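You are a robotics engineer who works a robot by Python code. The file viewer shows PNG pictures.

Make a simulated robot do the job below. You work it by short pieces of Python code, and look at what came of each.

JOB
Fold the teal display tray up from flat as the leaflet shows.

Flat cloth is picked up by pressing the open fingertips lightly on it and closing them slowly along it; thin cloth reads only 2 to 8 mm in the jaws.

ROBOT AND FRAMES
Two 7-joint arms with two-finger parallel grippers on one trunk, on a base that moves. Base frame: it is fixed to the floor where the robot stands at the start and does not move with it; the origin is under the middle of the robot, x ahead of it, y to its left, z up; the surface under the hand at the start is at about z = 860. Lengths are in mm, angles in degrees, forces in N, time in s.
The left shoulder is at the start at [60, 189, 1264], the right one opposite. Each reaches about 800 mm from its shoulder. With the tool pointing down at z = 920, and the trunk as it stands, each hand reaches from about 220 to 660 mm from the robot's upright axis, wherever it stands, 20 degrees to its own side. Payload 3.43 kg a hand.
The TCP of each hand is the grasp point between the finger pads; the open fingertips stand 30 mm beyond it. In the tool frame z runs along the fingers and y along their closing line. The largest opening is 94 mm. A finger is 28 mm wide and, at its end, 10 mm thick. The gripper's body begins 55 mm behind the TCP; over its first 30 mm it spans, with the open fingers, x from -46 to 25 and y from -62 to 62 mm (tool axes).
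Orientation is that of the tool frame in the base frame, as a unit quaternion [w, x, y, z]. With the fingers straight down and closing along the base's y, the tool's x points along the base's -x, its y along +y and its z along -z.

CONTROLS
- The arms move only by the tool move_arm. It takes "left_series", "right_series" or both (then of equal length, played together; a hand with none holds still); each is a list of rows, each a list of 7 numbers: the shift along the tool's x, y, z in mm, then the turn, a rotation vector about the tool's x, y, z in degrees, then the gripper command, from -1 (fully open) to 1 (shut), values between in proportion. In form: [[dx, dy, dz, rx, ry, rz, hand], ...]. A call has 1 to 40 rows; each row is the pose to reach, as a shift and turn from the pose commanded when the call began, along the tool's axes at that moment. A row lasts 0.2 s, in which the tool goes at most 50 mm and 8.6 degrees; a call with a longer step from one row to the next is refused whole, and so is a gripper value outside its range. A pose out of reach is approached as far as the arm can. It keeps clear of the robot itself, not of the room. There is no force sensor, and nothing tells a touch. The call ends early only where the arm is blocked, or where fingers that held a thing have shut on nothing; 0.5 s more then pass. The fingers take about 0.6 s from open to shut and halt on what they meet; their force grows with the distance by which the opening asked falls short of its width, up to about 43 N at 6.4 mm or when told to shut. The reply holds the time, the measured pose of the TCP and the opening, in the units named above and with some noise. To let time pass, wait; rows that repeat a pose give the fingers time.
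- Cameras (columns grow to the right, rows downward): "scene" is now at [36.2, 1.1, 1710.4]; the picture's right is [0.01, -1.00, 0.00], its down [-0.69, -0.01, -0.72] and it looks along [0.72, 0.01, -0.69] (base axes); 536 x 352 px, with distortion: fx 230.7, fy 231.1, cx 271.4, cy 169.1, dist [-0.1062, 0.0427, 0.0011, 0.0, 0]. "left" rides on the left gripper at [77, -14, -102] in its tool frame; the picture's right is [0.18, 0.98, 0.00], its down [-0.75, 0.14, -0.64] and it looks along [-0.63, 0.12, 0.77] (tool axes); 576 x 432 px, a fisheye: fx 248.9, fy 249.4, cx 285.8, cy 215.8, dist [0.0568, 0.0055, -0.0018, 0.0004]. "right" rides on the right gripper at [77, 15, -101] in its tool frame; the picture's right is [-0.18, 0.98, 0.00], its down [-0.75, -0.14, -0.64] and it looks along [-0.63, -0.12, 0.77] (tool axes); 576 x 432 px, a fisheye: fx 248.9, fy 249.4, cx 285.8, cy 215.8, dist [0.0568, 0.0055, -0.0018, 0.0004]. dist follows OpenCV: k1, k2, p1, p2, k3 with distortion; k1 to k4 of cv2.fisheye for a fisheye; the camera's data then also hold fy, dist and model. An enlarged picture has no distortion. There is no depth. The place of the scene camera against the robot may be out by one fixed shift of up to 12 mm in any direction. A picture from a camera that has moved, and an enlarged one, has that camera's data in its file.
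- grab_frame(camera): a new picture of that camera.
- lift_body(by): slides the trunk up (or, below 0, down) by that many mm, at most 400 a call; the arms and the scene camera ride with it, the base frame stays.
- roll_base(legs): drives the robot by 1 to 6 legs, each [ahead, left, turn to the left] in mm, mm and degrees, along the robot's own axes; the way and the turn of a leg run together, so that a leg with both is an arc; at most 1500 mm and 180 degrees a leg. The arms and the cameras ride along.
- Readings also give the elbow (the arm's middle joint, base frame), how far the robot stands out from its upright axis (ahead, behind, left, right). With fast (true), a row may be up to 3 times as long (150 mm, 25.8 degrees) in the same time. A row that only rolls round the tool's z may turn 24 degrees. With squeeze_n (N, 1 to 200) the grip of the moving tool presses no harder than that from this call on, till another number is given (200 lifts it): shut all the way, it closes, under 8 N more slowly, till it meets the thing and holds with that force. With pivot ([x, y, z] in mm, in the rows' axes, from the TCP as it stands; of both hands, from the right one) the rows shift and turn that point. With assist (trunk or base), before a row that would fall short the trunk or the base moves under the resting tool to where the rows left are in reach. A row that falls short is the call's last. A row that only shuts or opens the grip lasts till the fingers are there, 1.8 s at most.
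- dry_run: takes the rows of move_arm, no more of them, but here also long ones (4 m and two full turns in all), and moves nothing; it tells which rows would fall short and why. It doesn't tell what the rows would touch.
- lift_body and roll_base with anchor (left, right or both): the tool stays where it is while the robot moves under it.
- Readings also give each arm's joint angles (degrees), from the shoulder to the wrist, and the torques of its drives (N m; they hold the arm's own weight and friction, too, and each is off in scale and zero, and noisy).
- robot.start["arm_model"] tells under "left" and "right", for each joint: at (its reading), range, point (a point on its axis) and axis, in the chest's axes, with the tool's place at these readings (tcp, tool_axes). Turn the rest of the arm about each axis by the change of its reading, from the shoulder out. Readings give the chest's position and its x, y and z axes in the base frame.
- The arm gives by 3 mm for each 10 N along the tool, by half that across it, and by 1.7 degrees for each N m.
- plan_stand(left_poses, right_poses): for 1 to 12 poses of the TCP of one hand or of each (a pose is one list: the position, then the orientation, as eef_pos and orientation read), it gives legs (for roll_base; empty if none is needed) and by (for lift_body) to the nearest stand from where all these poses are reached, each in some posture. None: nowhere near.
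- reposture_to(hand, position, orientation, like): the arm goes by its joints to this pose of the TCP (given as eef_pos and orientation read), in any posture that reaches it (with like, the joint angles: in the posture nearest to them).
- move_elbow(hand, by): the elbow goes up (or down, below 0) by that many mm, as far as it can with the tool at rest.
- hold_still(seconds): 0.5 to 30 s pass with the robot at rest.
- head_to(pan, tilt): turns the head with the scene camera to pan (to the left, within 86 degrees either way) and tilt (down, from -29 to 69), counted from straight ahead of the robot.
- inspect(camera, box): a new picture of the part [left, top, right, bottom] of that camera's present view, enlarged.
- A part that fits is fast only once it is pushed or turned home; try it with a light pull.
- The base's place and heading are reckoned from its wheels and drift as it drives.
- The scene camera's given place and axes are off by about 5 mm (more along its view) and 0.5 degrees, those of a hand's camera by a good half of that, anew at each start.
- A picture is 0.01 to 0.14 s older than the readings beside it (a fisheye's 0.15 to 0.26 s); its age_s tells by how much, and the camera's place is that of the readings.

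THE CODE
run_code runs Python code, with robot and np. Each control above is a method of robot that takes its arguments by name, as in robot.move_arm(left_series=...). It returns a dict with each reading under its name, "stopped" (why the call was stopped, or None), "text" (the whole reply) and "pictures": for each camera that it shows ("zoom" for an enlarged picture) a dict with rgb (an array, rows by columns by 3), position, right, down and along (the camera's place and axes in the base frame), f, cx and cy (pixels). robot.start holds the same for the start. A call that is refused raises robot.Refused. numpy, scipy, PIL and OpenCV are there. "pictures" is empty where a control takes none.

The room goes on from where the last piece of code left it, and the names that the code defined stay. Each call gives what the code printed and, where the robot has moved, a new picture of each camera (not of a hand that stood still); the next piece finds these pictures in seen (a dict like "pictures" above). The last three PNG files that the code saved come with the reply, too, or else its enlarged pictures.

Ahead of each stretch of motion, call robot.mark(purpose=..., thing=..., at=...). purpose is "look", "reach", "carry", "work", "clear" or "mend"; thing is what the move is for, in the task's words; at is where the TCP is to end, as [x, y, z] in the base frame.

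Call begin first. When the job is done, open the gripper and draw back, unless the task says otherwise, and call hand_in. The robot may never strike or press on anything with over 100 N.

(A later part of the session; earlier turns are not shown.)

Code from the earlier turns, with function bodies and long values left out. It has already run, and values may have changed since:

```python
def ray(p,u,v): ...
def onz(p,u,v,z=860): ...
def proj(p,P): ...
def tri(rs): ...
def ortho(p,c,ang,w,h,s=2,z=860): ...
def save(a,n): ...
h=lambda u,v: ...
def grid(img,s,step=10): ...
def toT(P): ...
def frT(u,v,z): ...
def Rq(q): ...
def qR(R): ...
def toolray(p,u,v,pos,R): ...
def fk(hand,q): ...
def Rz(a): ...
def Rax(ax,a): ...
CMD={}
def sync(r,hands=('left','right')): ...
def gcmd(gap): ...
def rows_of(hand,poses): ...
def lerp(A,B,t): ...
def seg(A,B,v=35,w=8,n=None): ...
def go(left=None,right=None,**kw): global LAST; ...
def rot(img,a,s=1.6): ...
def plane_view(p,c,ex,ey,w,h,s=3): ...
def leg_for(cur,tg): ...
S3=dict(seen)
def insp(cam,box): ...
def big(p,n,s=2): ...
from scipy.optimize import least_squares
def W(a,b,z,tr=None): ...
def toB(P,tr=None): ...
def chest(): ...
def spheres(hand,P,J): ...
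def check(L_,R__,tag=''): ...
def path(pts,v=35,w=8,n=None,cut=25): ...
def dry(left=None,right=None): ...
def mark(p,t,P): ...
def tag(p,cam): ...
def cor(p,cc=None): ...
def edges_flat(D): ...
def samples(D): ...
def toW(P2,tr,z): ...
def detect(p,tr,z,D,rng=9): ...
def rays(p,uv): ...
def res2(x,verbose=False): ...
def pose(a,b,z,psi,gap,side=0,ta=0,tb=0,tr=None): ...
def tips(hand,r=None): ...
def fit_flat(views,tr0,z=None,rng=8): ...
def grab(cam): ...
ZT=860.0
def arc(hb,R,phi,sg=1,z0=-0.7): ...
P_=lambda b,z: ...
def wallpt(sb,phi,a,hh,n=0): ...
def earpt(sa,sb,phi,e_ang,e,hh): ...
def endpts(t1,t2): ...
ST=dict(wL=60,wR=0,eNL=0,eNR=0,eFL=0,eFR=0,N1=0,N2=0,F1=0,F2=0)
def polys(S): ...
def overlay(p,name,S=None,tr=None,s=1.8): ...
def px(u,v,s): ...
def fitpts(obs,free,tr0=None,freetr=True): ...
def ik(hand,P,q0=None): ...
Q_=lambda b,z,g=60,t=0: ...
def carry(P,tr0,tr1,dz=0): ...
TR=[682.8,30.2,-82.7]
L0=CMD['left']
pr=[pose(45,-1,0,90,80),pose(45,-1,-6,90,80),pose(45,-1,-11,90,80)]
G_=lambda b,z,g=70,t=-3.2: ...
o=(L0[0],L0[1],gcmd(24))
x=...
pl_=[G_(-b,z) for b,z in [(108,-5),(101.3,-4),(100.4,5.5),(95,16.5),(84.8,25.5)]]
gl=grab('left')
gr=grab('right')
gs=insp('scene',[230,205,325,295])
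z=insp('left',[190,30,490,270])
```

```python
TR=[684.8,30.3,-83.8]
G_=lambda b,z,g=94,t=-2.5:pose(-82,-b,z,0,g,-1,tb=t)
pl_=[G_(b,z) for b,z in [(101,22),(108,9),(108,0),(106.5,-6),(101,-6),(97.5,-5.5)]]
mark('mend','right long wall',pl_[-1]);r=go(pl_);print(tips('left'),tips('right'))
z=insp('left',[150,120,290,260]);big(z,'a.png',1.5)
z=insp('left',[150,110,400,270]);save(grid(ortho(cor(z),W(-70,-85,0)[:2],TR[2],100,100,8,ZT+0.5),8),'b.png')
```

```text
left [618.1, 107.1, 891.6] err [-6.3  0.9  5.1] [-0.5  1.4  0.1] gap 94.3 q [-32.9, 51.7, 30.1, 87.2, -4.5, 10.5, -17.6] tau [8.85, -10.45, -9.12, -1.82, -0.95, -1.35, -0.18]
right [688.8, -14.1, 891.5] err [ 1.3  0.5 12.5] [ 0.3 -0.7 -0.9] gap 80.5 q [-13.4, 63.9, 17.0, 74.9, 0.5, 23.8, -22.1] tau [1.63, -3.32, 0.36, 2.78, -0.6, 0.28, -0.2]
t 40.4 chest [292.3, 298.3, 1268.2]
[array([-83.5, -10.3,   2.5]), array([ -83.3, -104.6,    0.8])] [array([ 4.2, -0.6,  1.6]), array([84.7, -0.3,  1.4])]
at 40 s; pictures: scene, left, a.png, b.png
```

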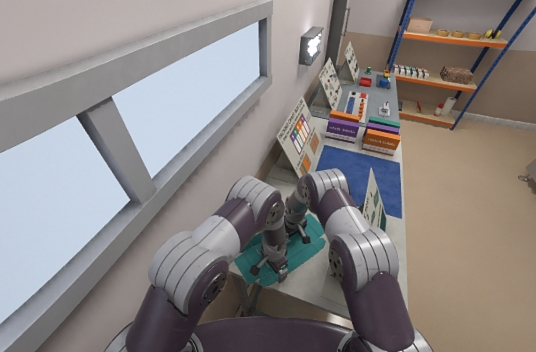

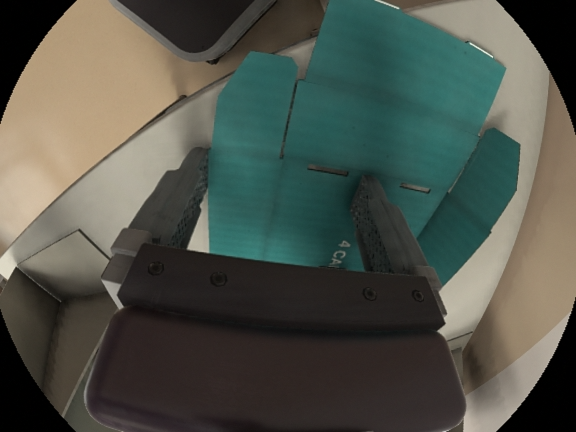

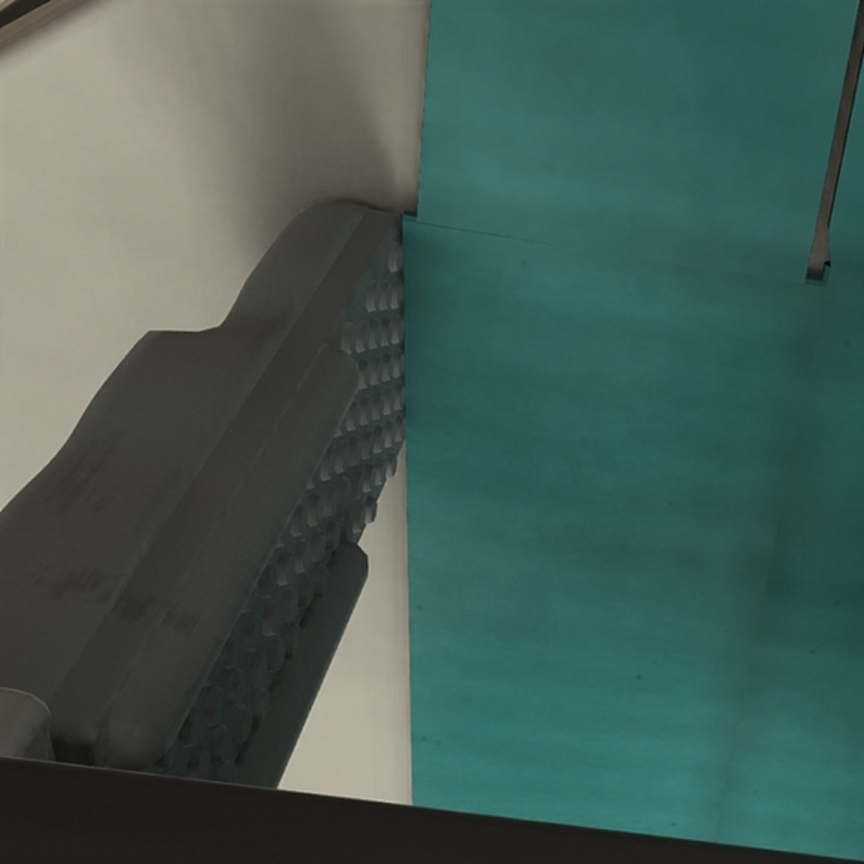

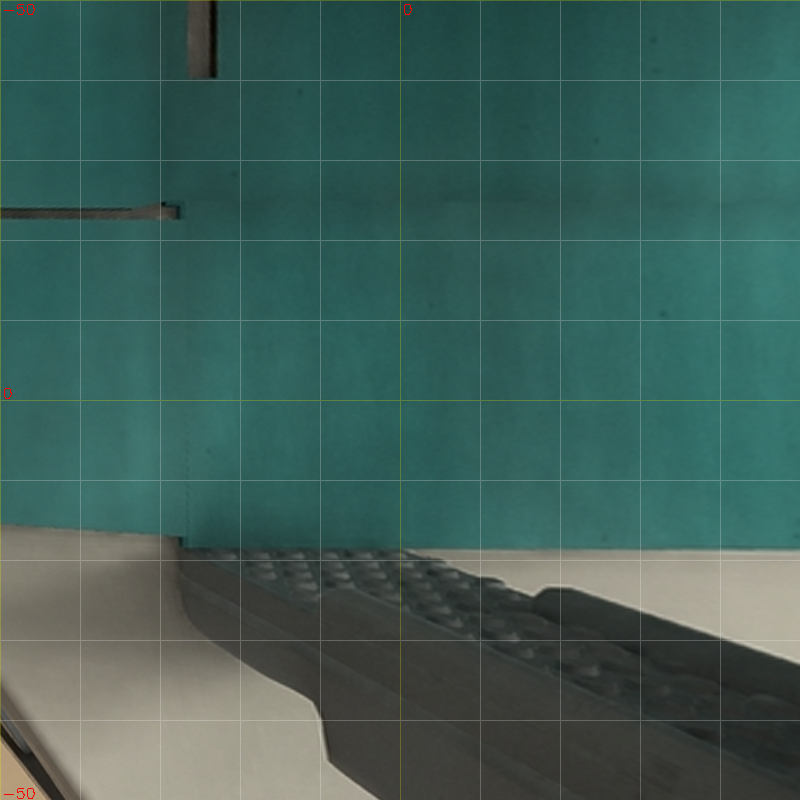

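```python
pl_=[G_(96.5,6),G_(91,17),G_(81,26),G_(70,33.5),G_(57,34),G_(43,27,76,-1),G_(30,17.5,60,0),G_(29.5,17,60,0),G_(55,24,60,0),G_(82,22,60,0)]
for p in pl_[::3]: check(p,CMD['right'])
if dry(pl_):
    mark('work','right long wall',pl_[-1]);r=go(pl_);print(tips('left'),tips('right'))
    z=insp('left',[200,20,500,270]);ST['wR']=80;overlay(z,'a.png')
```

```text
arms 13 (41, 46) leaflet 105 wall 76 L [-32.  51.  30.  87. -10.  12. -12.] 0 R [-13.  67.  17.  72.  -0.  24. -23.] 0
 arms 26 (32, 28) leaflet 105 wall 76 L [-29.  47.  30.  86.  -8.  16. -19.] 0 R [-13.  67.  17.  72.  -0.  24. -23.] 0
 arms 16 (40, 41) leaflet 105 wall 76 L [-25.  51.  30.  80.   1.  18. -31.] 0 R [-13.  67.  17.  72.  -0.  24. -23.] 0
 arms 19 (41, 46) leaflet 105 wall 76 L [-31.  49.  30.  87.   1.  14. -25.] 0 R [-13.  67.  17.  72.  -0.  24. -23.] 0
dry: every row is in reach
left [625.9, 106.5, 911.8] err [ 1.7  0.3 -0.2] [ 0.2 -0.3 -0. ] gap 60.1 q [-31.9, 48.1, 30.1, 88.3, -1.0, 13.5, -22.3] tau [0.13, -12.99, -11.56, -0.95, -0.2, 0.01, 0.02]
right [692.2, -14.5, 892.5] err [ 4.7  0.1 13.5] [ 0.  -0.5 -1.1] gap 80.6 q [-13.4, 63.7, 17.0, 75.0, 0.5, 23.8, -21.8] tau [0.37, -3.21, 0.84, 3.36, -0.62, 0.05, -0.33]
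t 42.7 chest [296.2, 298.1, 1266.5]
[array([-82.2, -20.1,  22. ]), array([-82.2, -80.2,  21.6])] [array([5.1, 2.8, 2.5]), array([85.7,  2.7,  2.5])]
at 43 s; pictures: scene, left, a.png
```

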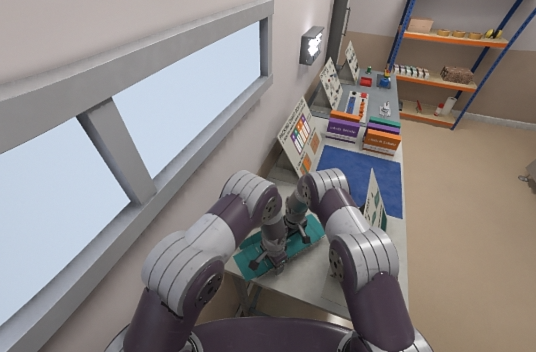

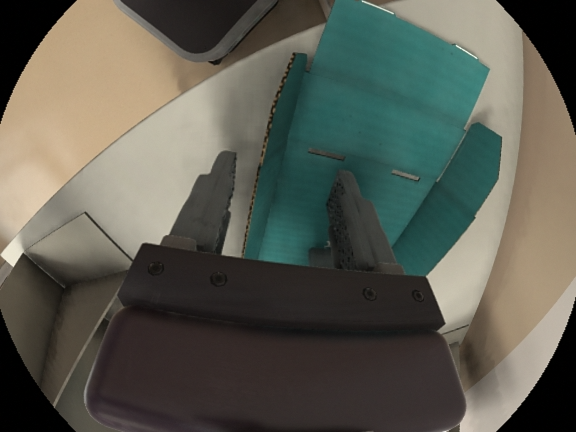

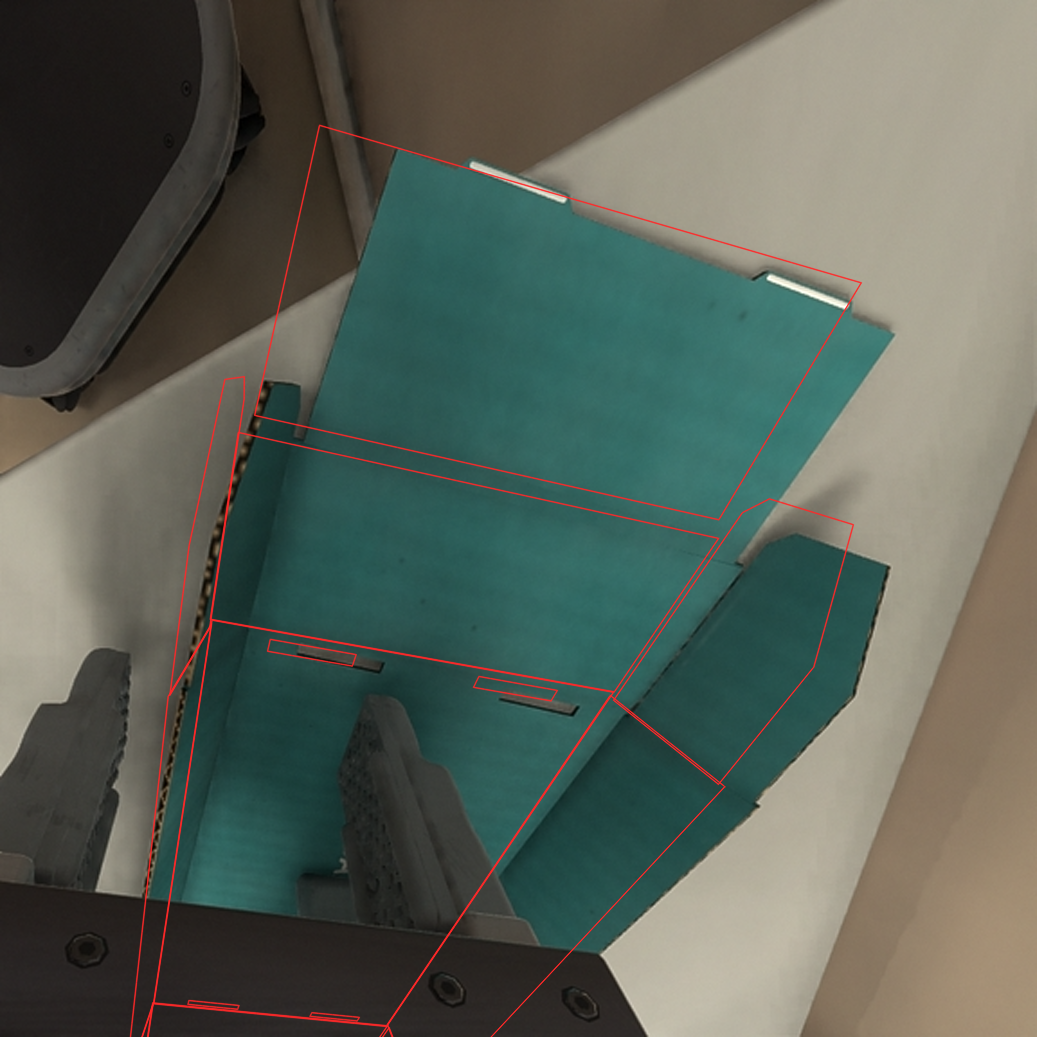

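```python
u=lambda a,b:px(a,b,1.8)
x=fitpts([(z,u(398,149),lambda S:(-190,-55,1.6)),(z,u(894,335),lambda S:(-190,55,1.6)),(z,u(340,659),lambda S:(-95,-31.2,1.6)),(z,u(539,703),lambda S:(-95,31.2,1.6)),(z,u(742,566),lambda S:(-143.5,61,1.6)),
 (z,u(757,806),lambda S:wallpt(1,S['wL'],-98,43)),(z,u(195,667),lambda S:wallpt(-1,S['wR'],S['F2'],43)),(z,u(888,568),lambda S:earpt(-1,1,S['wL'],0,56,26)),(z,u(271,383),lambda S:earpt(-1,-1,S['wR'],0,56,26))],['wL','wR','F2'])
TR=[float(v) for v in x[:3]];ST['wL'],ST['wR']=x[3:5]
overlay(z,'a.png');gr=grab('right');overlay(gr,'b.png');gs=insp('scene',[230,205,335,295]);overlay(gs,'c.png');print(fit_flat([gs],TR),toT(W(0,0,0)),tips('right'))
```

```text
fit [689.35, 28.54, -86.59, 69.85, 73.21, -104.11] res [0.9 0.6 0.6 0.8 0.6 0.7 0.4 0.4 0.6]
([691.71, 28.63, -86.69], 29, 0.14) [167.3 480.7 860. ] [array([ 2.9, -1.4,  2.5]), array([83.4,  2.5,  2.5])]
at 43 s; pictures: a.png, b.png, c.png
```

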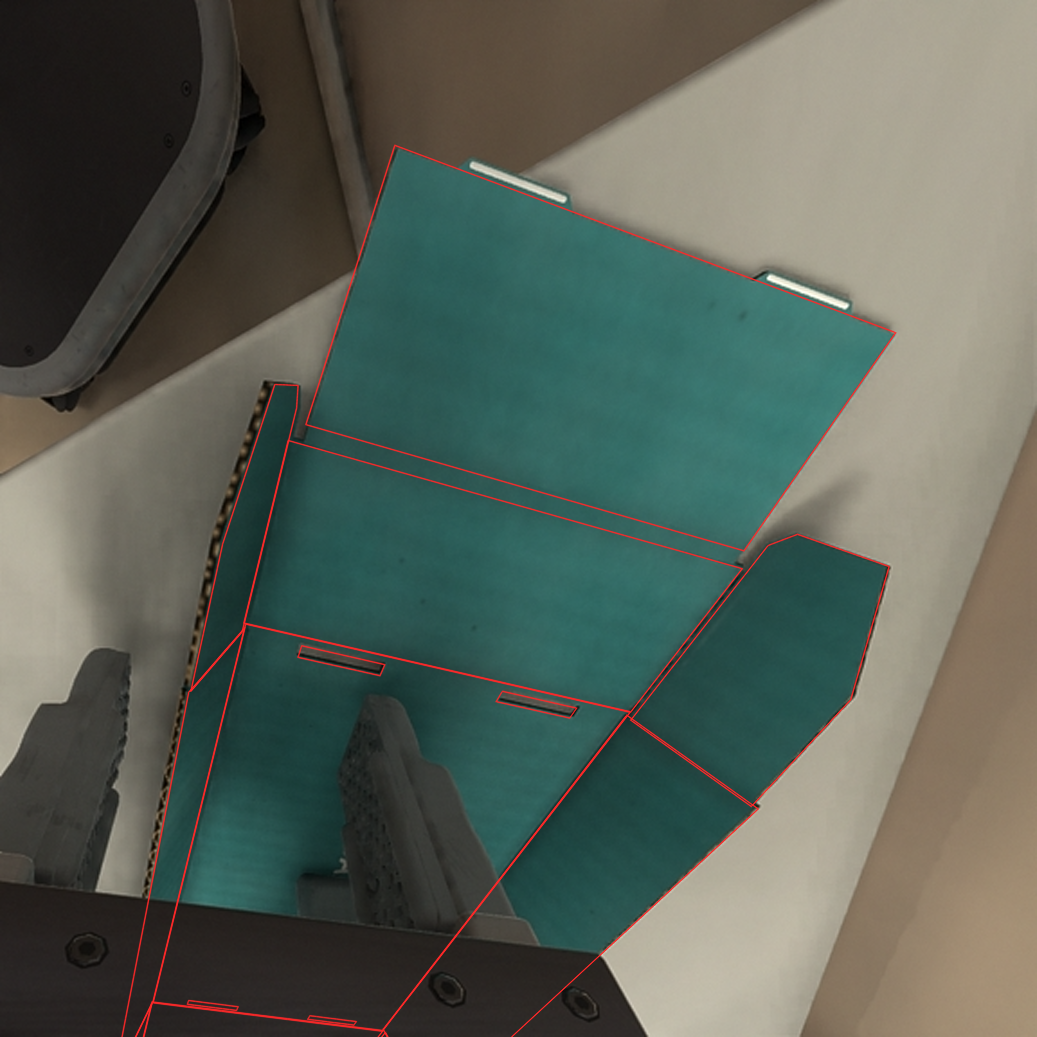

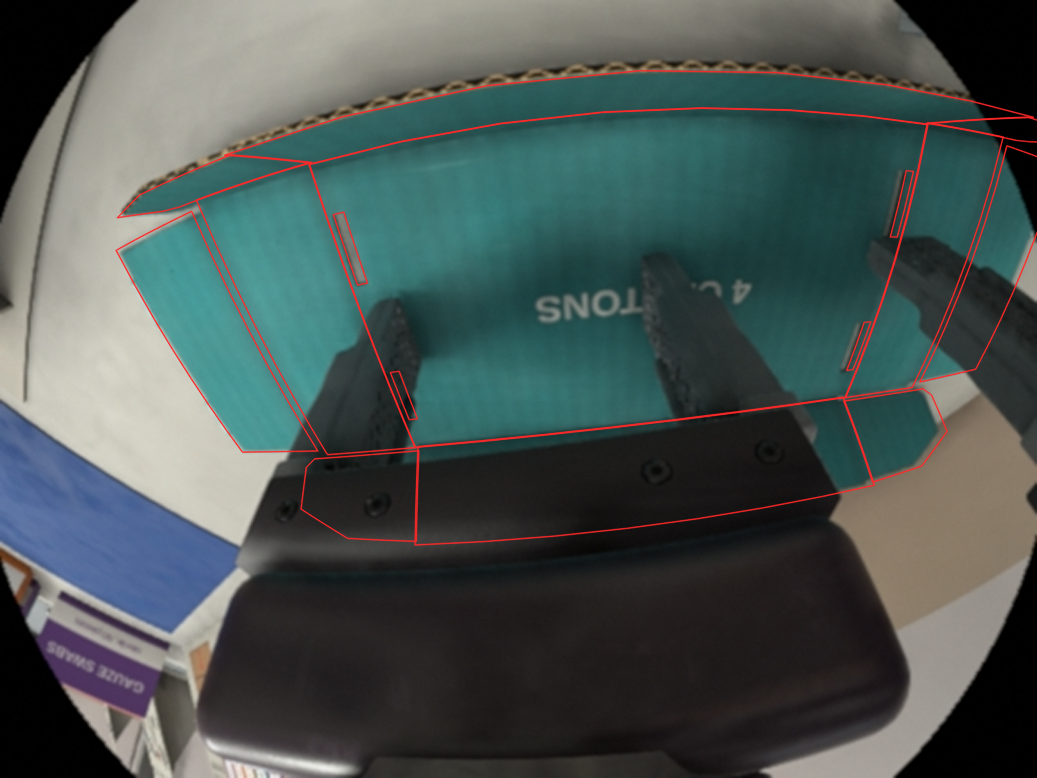

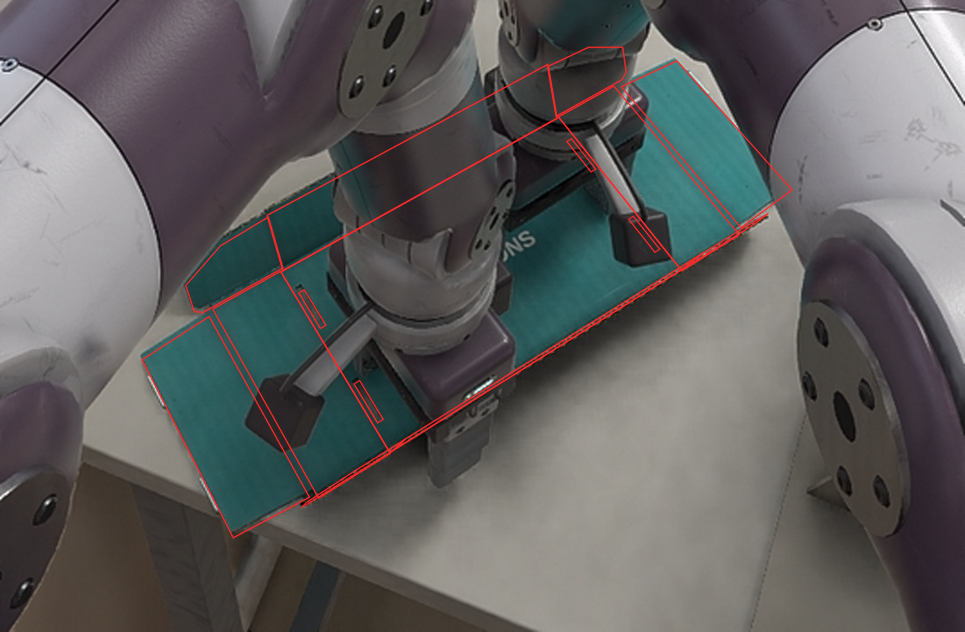

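```python
def fitpts(obs,free,tr0=None,freetr=True,zs=1.0):
    tr0=list(tr0 or TR)
    def f(x):
        S=dict(ST);S.update(zip(free,x[3:-1]));tr=list(x[:3]) if freetr else tr0;o=[]
        for p,uv,fn in obs:
            o_,d=ray(cor(p),*uv);o.append(np.cross(W(*fn(S),tr=tr)+[0,0,x[-1]]-o_,d))
        return np.r_[np.concatenate(o),0.01*(x[:3]-tr0),0.3*x[-1]/zs]
    s=least_squares(f,np.r_[tr0,[ST[k] for k in free],0])
    print('fit',s.x.round(2).tolist(),'res',np.linalg.norm(s.fun[:-4].reshape(-1,3),axis=1));return s.x
x=fitpts([(gl,(275,136),lambda S:(-98,-61.5,1.6)),(gl,(471,56),lambda S:(-190,55,1.6)),(gl,(394,164.7),lambda S:(-95,31.2,1.6)),(gl,(315.5,148.3),lambda S:(-95,-31.2,1.6)),
 (gl,(464.5,203),lambda S:wallpt(1,S['wL'],-98,43)),(gl,(485.5,122),lambda S:earpt(-1,1,S['wL'],0,56,26))],['wL'])
S_=dict(ST);S_['wL']=x[3];S_['wR']=0;overlay(gl,'a.png',S_,list(x[:3]))
```

```text
fit [685.0, 31.54, -84.06, 69.58, -0.85] res [0.8 0.4 0.3 0.7 0.4 0.1]
at 43 s; pictures: a.png
```

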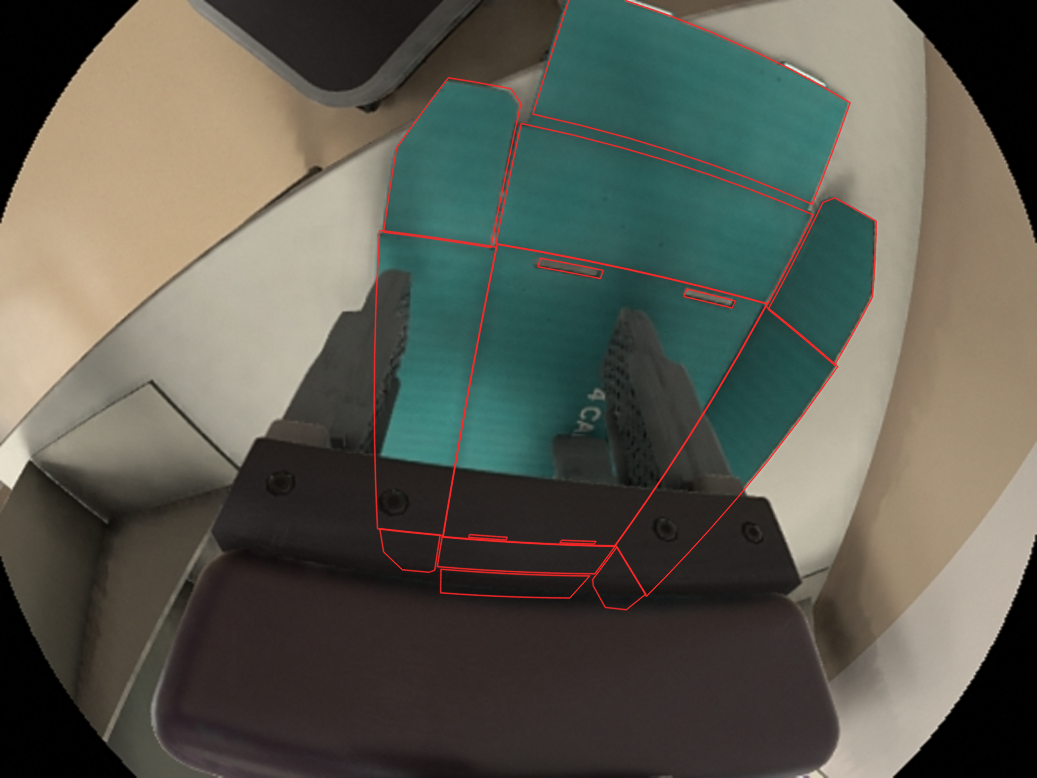

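```python
E_=lambda a,b,z,g=60:pose(a,b-1,z,0,g)
pl_=[E_(-115,-53,17),E_(-144,-50,14),E_(-142,-28,14),E_(-129,-11,14),E_(-111,-2,14),E_(-94,1,14),E_(-93,1,14)]
p2=[E_(-118,6,28),E_(-142,18,48),E_(-146,42,50),E_(-145,54,38),E_(-145,53,16)]
for p in (pl_+p2)[1::2]: check(p,CMD['right'])
if dry(pl_+p2):
    mark('work','near right ear',pl_[-1]);r=go(pl_)
    z0=grab('left')
    mark('reach','near left ear',p2[-1]);r=go(p2);print(tips('left'))
    z=insp('left',[120,100,400,280]);ST['eNR']=120;overlay(z0,'b.png',s=1.5);ST['eNR']=70;overlay(z,'a.png')
```

```text
arms 62 (23, 15) leaflet 104 wall 73 L [-26.  47.  30. 100.   1.   3. -33.] 0 R [-13.  66.  17.  74.   0.  24. -23.] 0
 arms 56 (40, 41) leaflet 104 wall 73 L [-22.  49.  30.  91.   0.  10. -37.] 0 R [-13.  66.  17.  74.   0.  24. -23.] 0
 arms 22 (40, 41) leaflet 104 wall 73 L [-23.  51.  30.  82.   0.  17. -35.] 0 R [-13.  66.  17.  74.   0.  24. -23.] 0
 arms 50 (40, 41) leaflet 104 wall 68 L [-21.  47.  30.  88.   0.  15. -38.] 0 R [-13.  66.  17.  74.   0.  24. -23.] 0
 arms 85 (38, 41) leaflet 104 wall 22 L [-14.  44.  30.  89.   0.  17. -44.] 0 R [-13.  66.  17.  74.   0.  24. -23.] 0
 arms 71 (38, 41) leaflet 104 wall 14 L [-13.  50.  30.  84.   0.  16. -45.] 0 R [-13.  66.  17.  74.   0.  24. -23.] 0
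dry: every row is in reach
left [685.8, 122.3, 905.5] err [2.  0.9 1.5] [ 0.1 -0.1  0.2] gap 60.1 q [-23.3, 51.8, 28.1, 83.5, -0.3, 16.8, -34.2] tau [-0.55, -12.76, -11.78, -1.41, -0.1, -0.43, -0.01]
right [692.2, -14.5, 892.5] err [ 4.7  0.1 13.5] [ 0.  -0.6 -1.1] gap 80.6 q [-13.3, 63.7, 17.0, 75.0, 0.4, 23.8, -22.0] tau [0.05, -2.61, 0.6, 2.69, -0.34, 0.13, -0.35]
t 44.5 chest [296.6, 298.5, 1266.6]
left [732.7, 177.8, 907.2] err [0.1 1.4 1.2] [ 0.  -0.2  0.2] gap 60.1 q [-12.5, 50.2, 29.3, 85.2, -0.4, 15.3, -44.7] tau [-0.28, -13.74, -11.44, -0.93, -0.21, -0.2, 0.04]
right [692.2, -14.5, 892.5] err [ 4.7  0.1 13.5] [ 0.  -0.5 -1. ] gap 80.6 q [-13.3, 63.7, 17.0, 75.0, 0.4, 23.8, -22.0] tau [-0.21, -2.77, 0.54, 2.58, -0.39, 0.05, -0.29]
t 46.7 chest [297.2, 297.5, 1267.4]
[array([-146.5,   82.3,   17.3]), array([-146.3,   22.2,   17.1])]
at 47 s; pictures: scene, left, b.png, a.png
```

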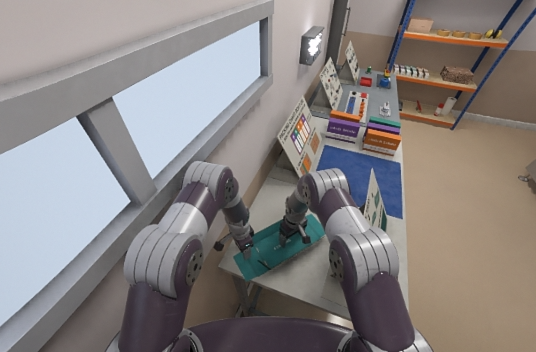

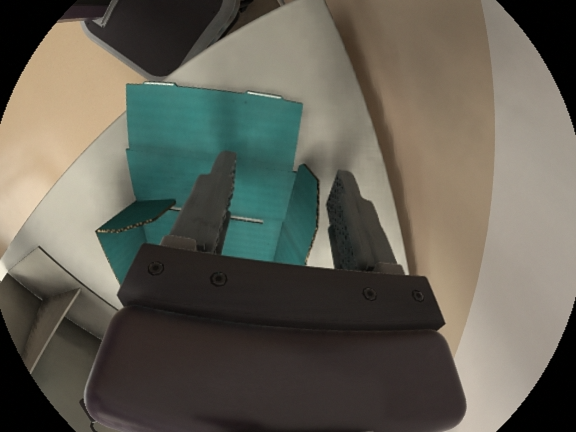

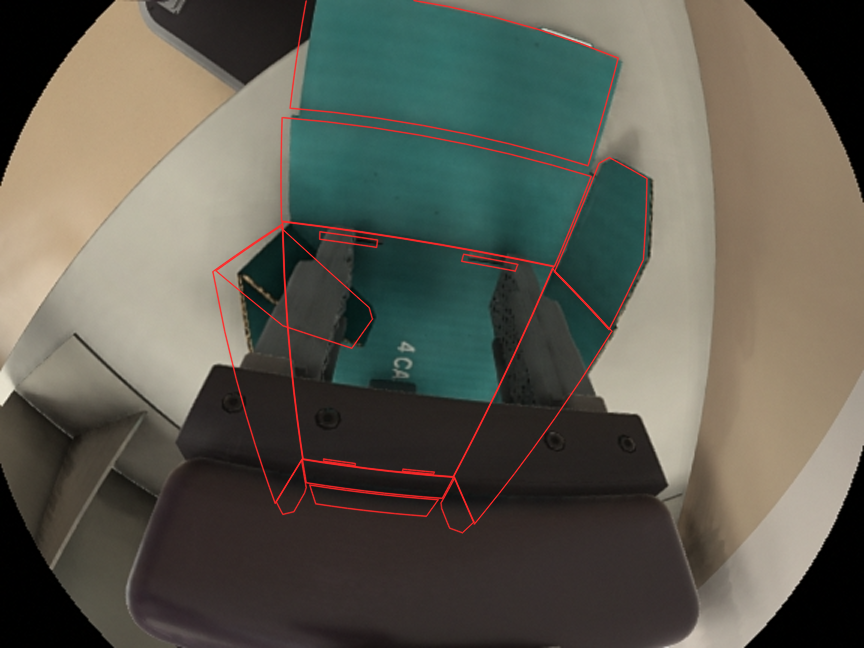

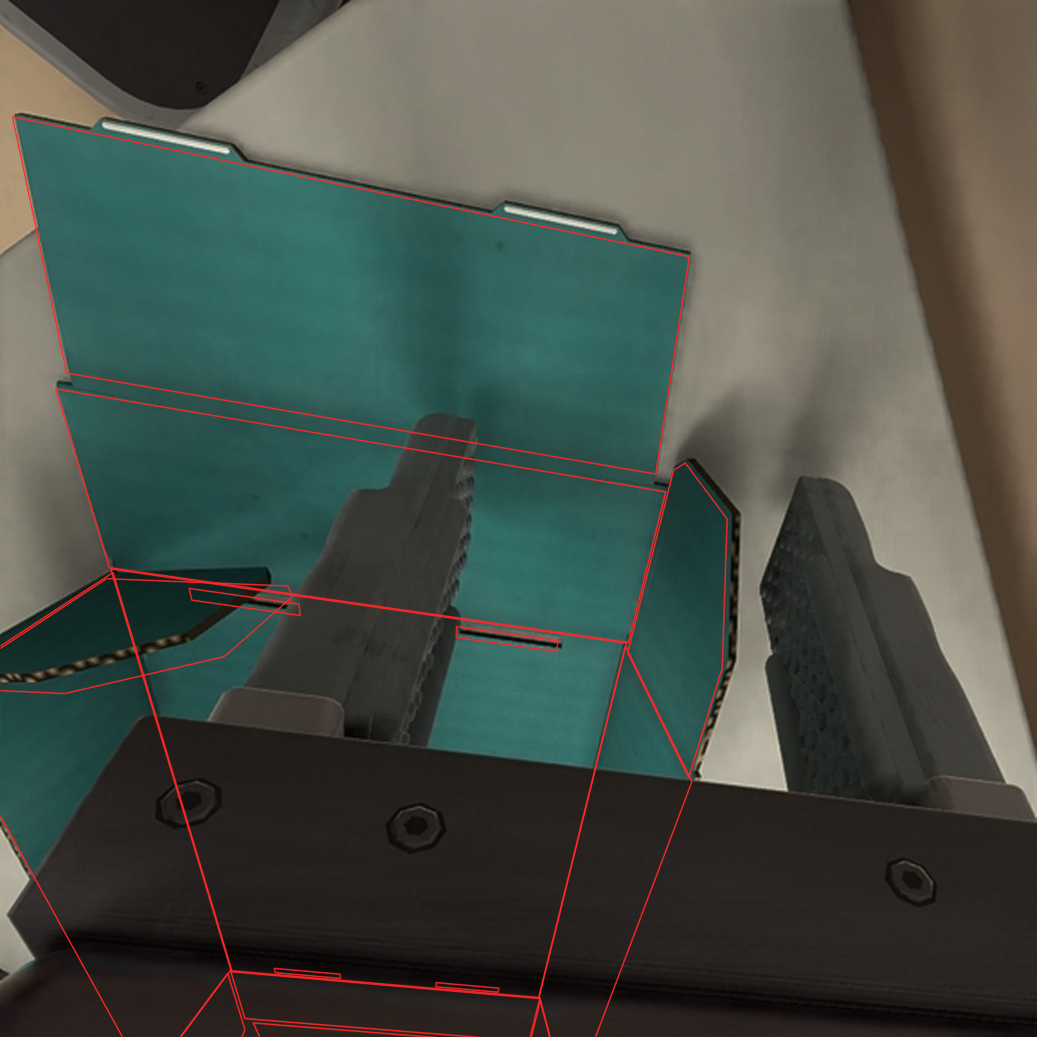

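```python
gl=tag(seen['left'],'left')
x=fitpts([(z,u(14,117),lambda S:(-190,-55,1.6)),(z,u(689,257),lambda S:(-190,55,1.6)),(z,u(508,637),lambda S:(-95,31.2,1.6)),
 (gl,(96.5,231.5),lambda S:wallpt(-1,S['wR'],-98,43)),(z,u(270,586),lambda S:earpt(-1,-1,S['wR'],S['eNR'],56,26)),(z,u(188,643),lambda S:earpt(-1,-1,S['wR'],S['eNR'],31,39.5))],['wR','eNR'])
ST['wR'],ST['eNR']=x[3:5]
pl_=[E_(-143,28,14),E_(-131,10,14),E_(-111,2,14),E_(-94,1,14),E_(-86,1,14),E_(-86,1,14)]
for p in pl_[1::2]: check(p,CMD['right'])
if dry(pl_):
    mark('work','near left ear',pl_[-1]);r=go(pl_)
    z=insp('left',[130,60,450,280]);S_=dict(ST,eNR=130,eNL=130,wL=83,wR=83);overlay(z,'a.png',S_)
    gr=insp('right',[340,20,576,250]);overlay(gr,'b.png',S_)
```

```text
fit [683.73, 30.07, -88.48, 90.7, 65.58, -0.33] res [3.6 0.7 2.7 7.3 3.1 8.1]
 arms 58 (40, 41) leaflet 104 wall 57 L [-19.  50.  29.  89.   0.  12. -39.] 0 R [-13.  66.  17.  74.   0.  23. -23.] 0
 arms 22 (40, 41) leaflet 104 wall 73 L [-23.  52.  29.  83.   0.  17. -35.] 0 R [-13.  66.  17.  74.   0.  23. -23.] 0
 arms 15 (40, 41) leaflet 104 wall 73 L [-24.  52.  29.  81.   0.  18. -34.] 0 R [-13.  66.  17.  74.   0.  23. -23.] 0
dry: every row is in reach
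left [684.5, 116.1, 903.8] err [ 0.3  1.7 -0.2] [ 0.2 -0.1  0.2] gap 60.1 q [-23.9, 52.2, 28.1, 82.2, -0.7, 17.6, -33.2] tau [-0.34, -14.16, -12.0, -1.36, -0.11, -0.49, -0.06]
right [692.2, -14.5, 892.5] err [ 4.7  0.1 13.5] [ 0.  -0.6 -1. ] gap 80.6 q [-13.3, 63.7, 17.0, 75.0, 0.4, 23.8, -22.0] tau [-0.05, -2.63, 0.77, 2.59, -0.37, 0.05, -0.28]
t 48.1 chest [297.1, 297.4, 1267.4]
at 48 s; pictures: scene, left, a.png, b.png
```

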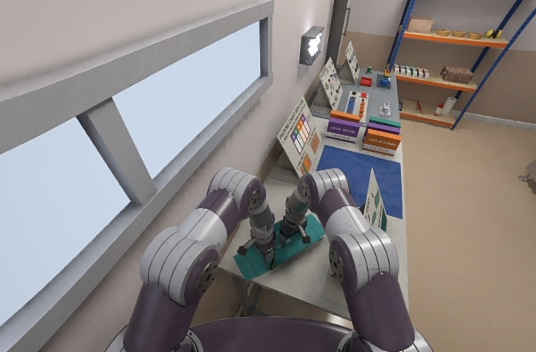

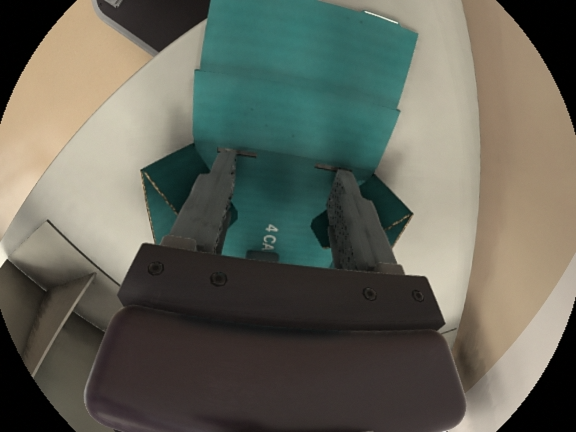

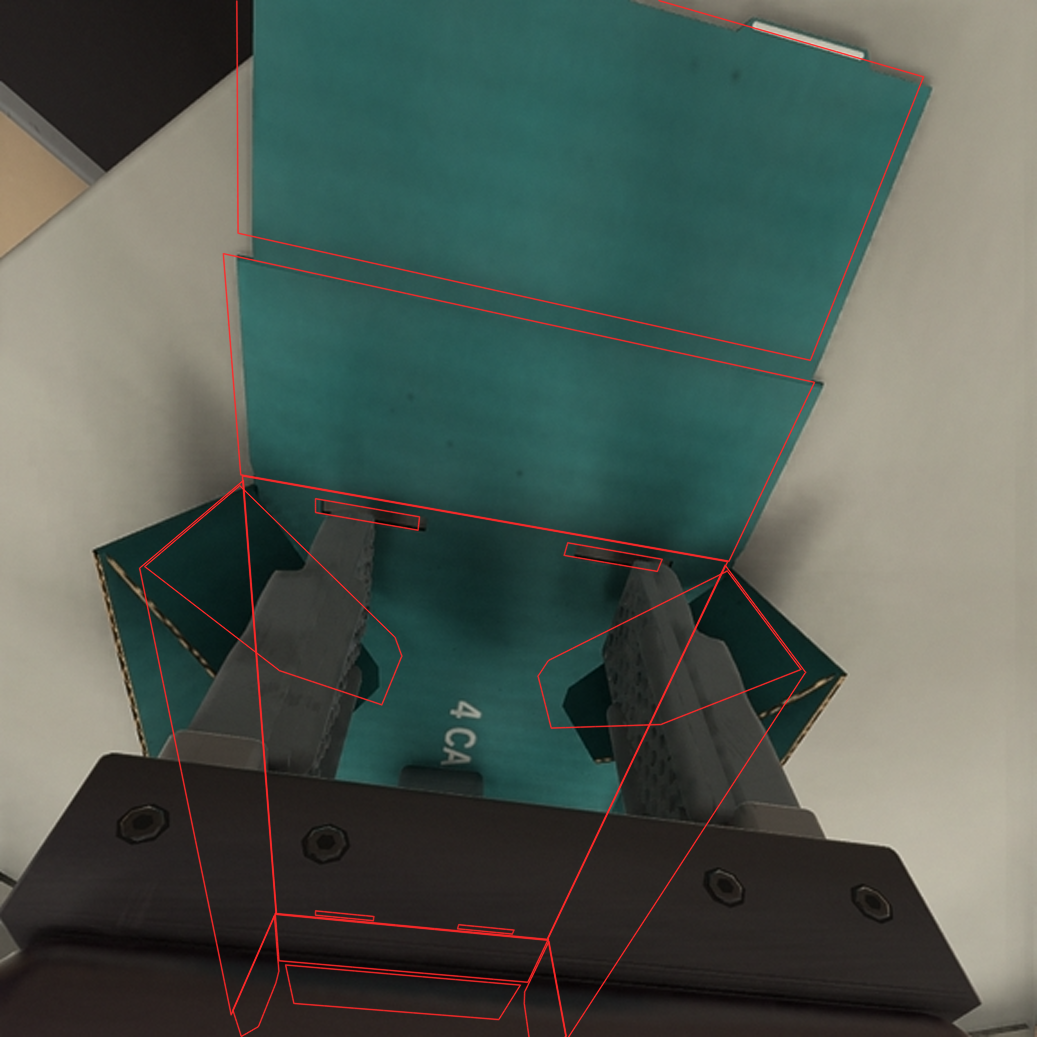

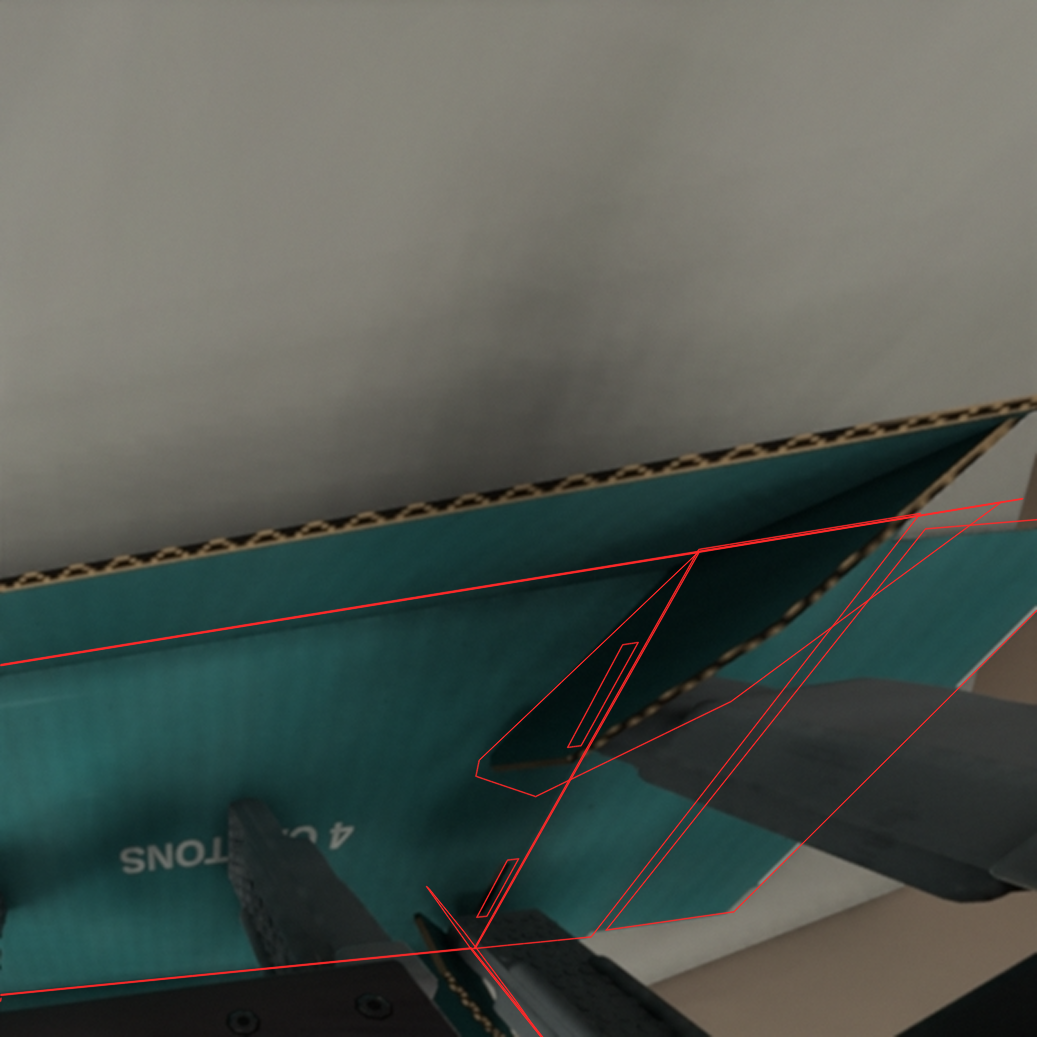

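```python
ST.update(wR=73,wL=70,eNR=63,eNL=63)
def tagat(p,cam): p=dict(p);p['cam']=cam;return p
l3=cor(tagat(S3['left'],'left'));r3=cor(tagat(S3['right'],'right'));s3=cor(tagat(S3['scene'],'scene'))
print('rib1 foot',toT(onz(l3,79,89,862)),toT(onz(r3,255,45,862)))
print('rib2 foot',toT(onz(l3,70,207,862)),toT(onz(r3,239,150,862)))
zs1=insp('scene',[330,160,410,310]);zl1=insp('left',[0,200,140,432]);zr1=insp('right',[0,60,120,260])
big(tagat(S3['right'],'right'),'a.png',2.2);big(tagat(S3['left'],'left'),'b.png',2.2);big(tagat(S3['scene'],'scene'),'c.png',2.4)
```

```text
rib1 foot [113.9 280.8 862. ] [112.8 278.5 862. ]
rib2 foot [358.3 271.3 862. ] [361.  266.9 862. ]
at 48 s; pictures: a.png, b.png, c.png
```

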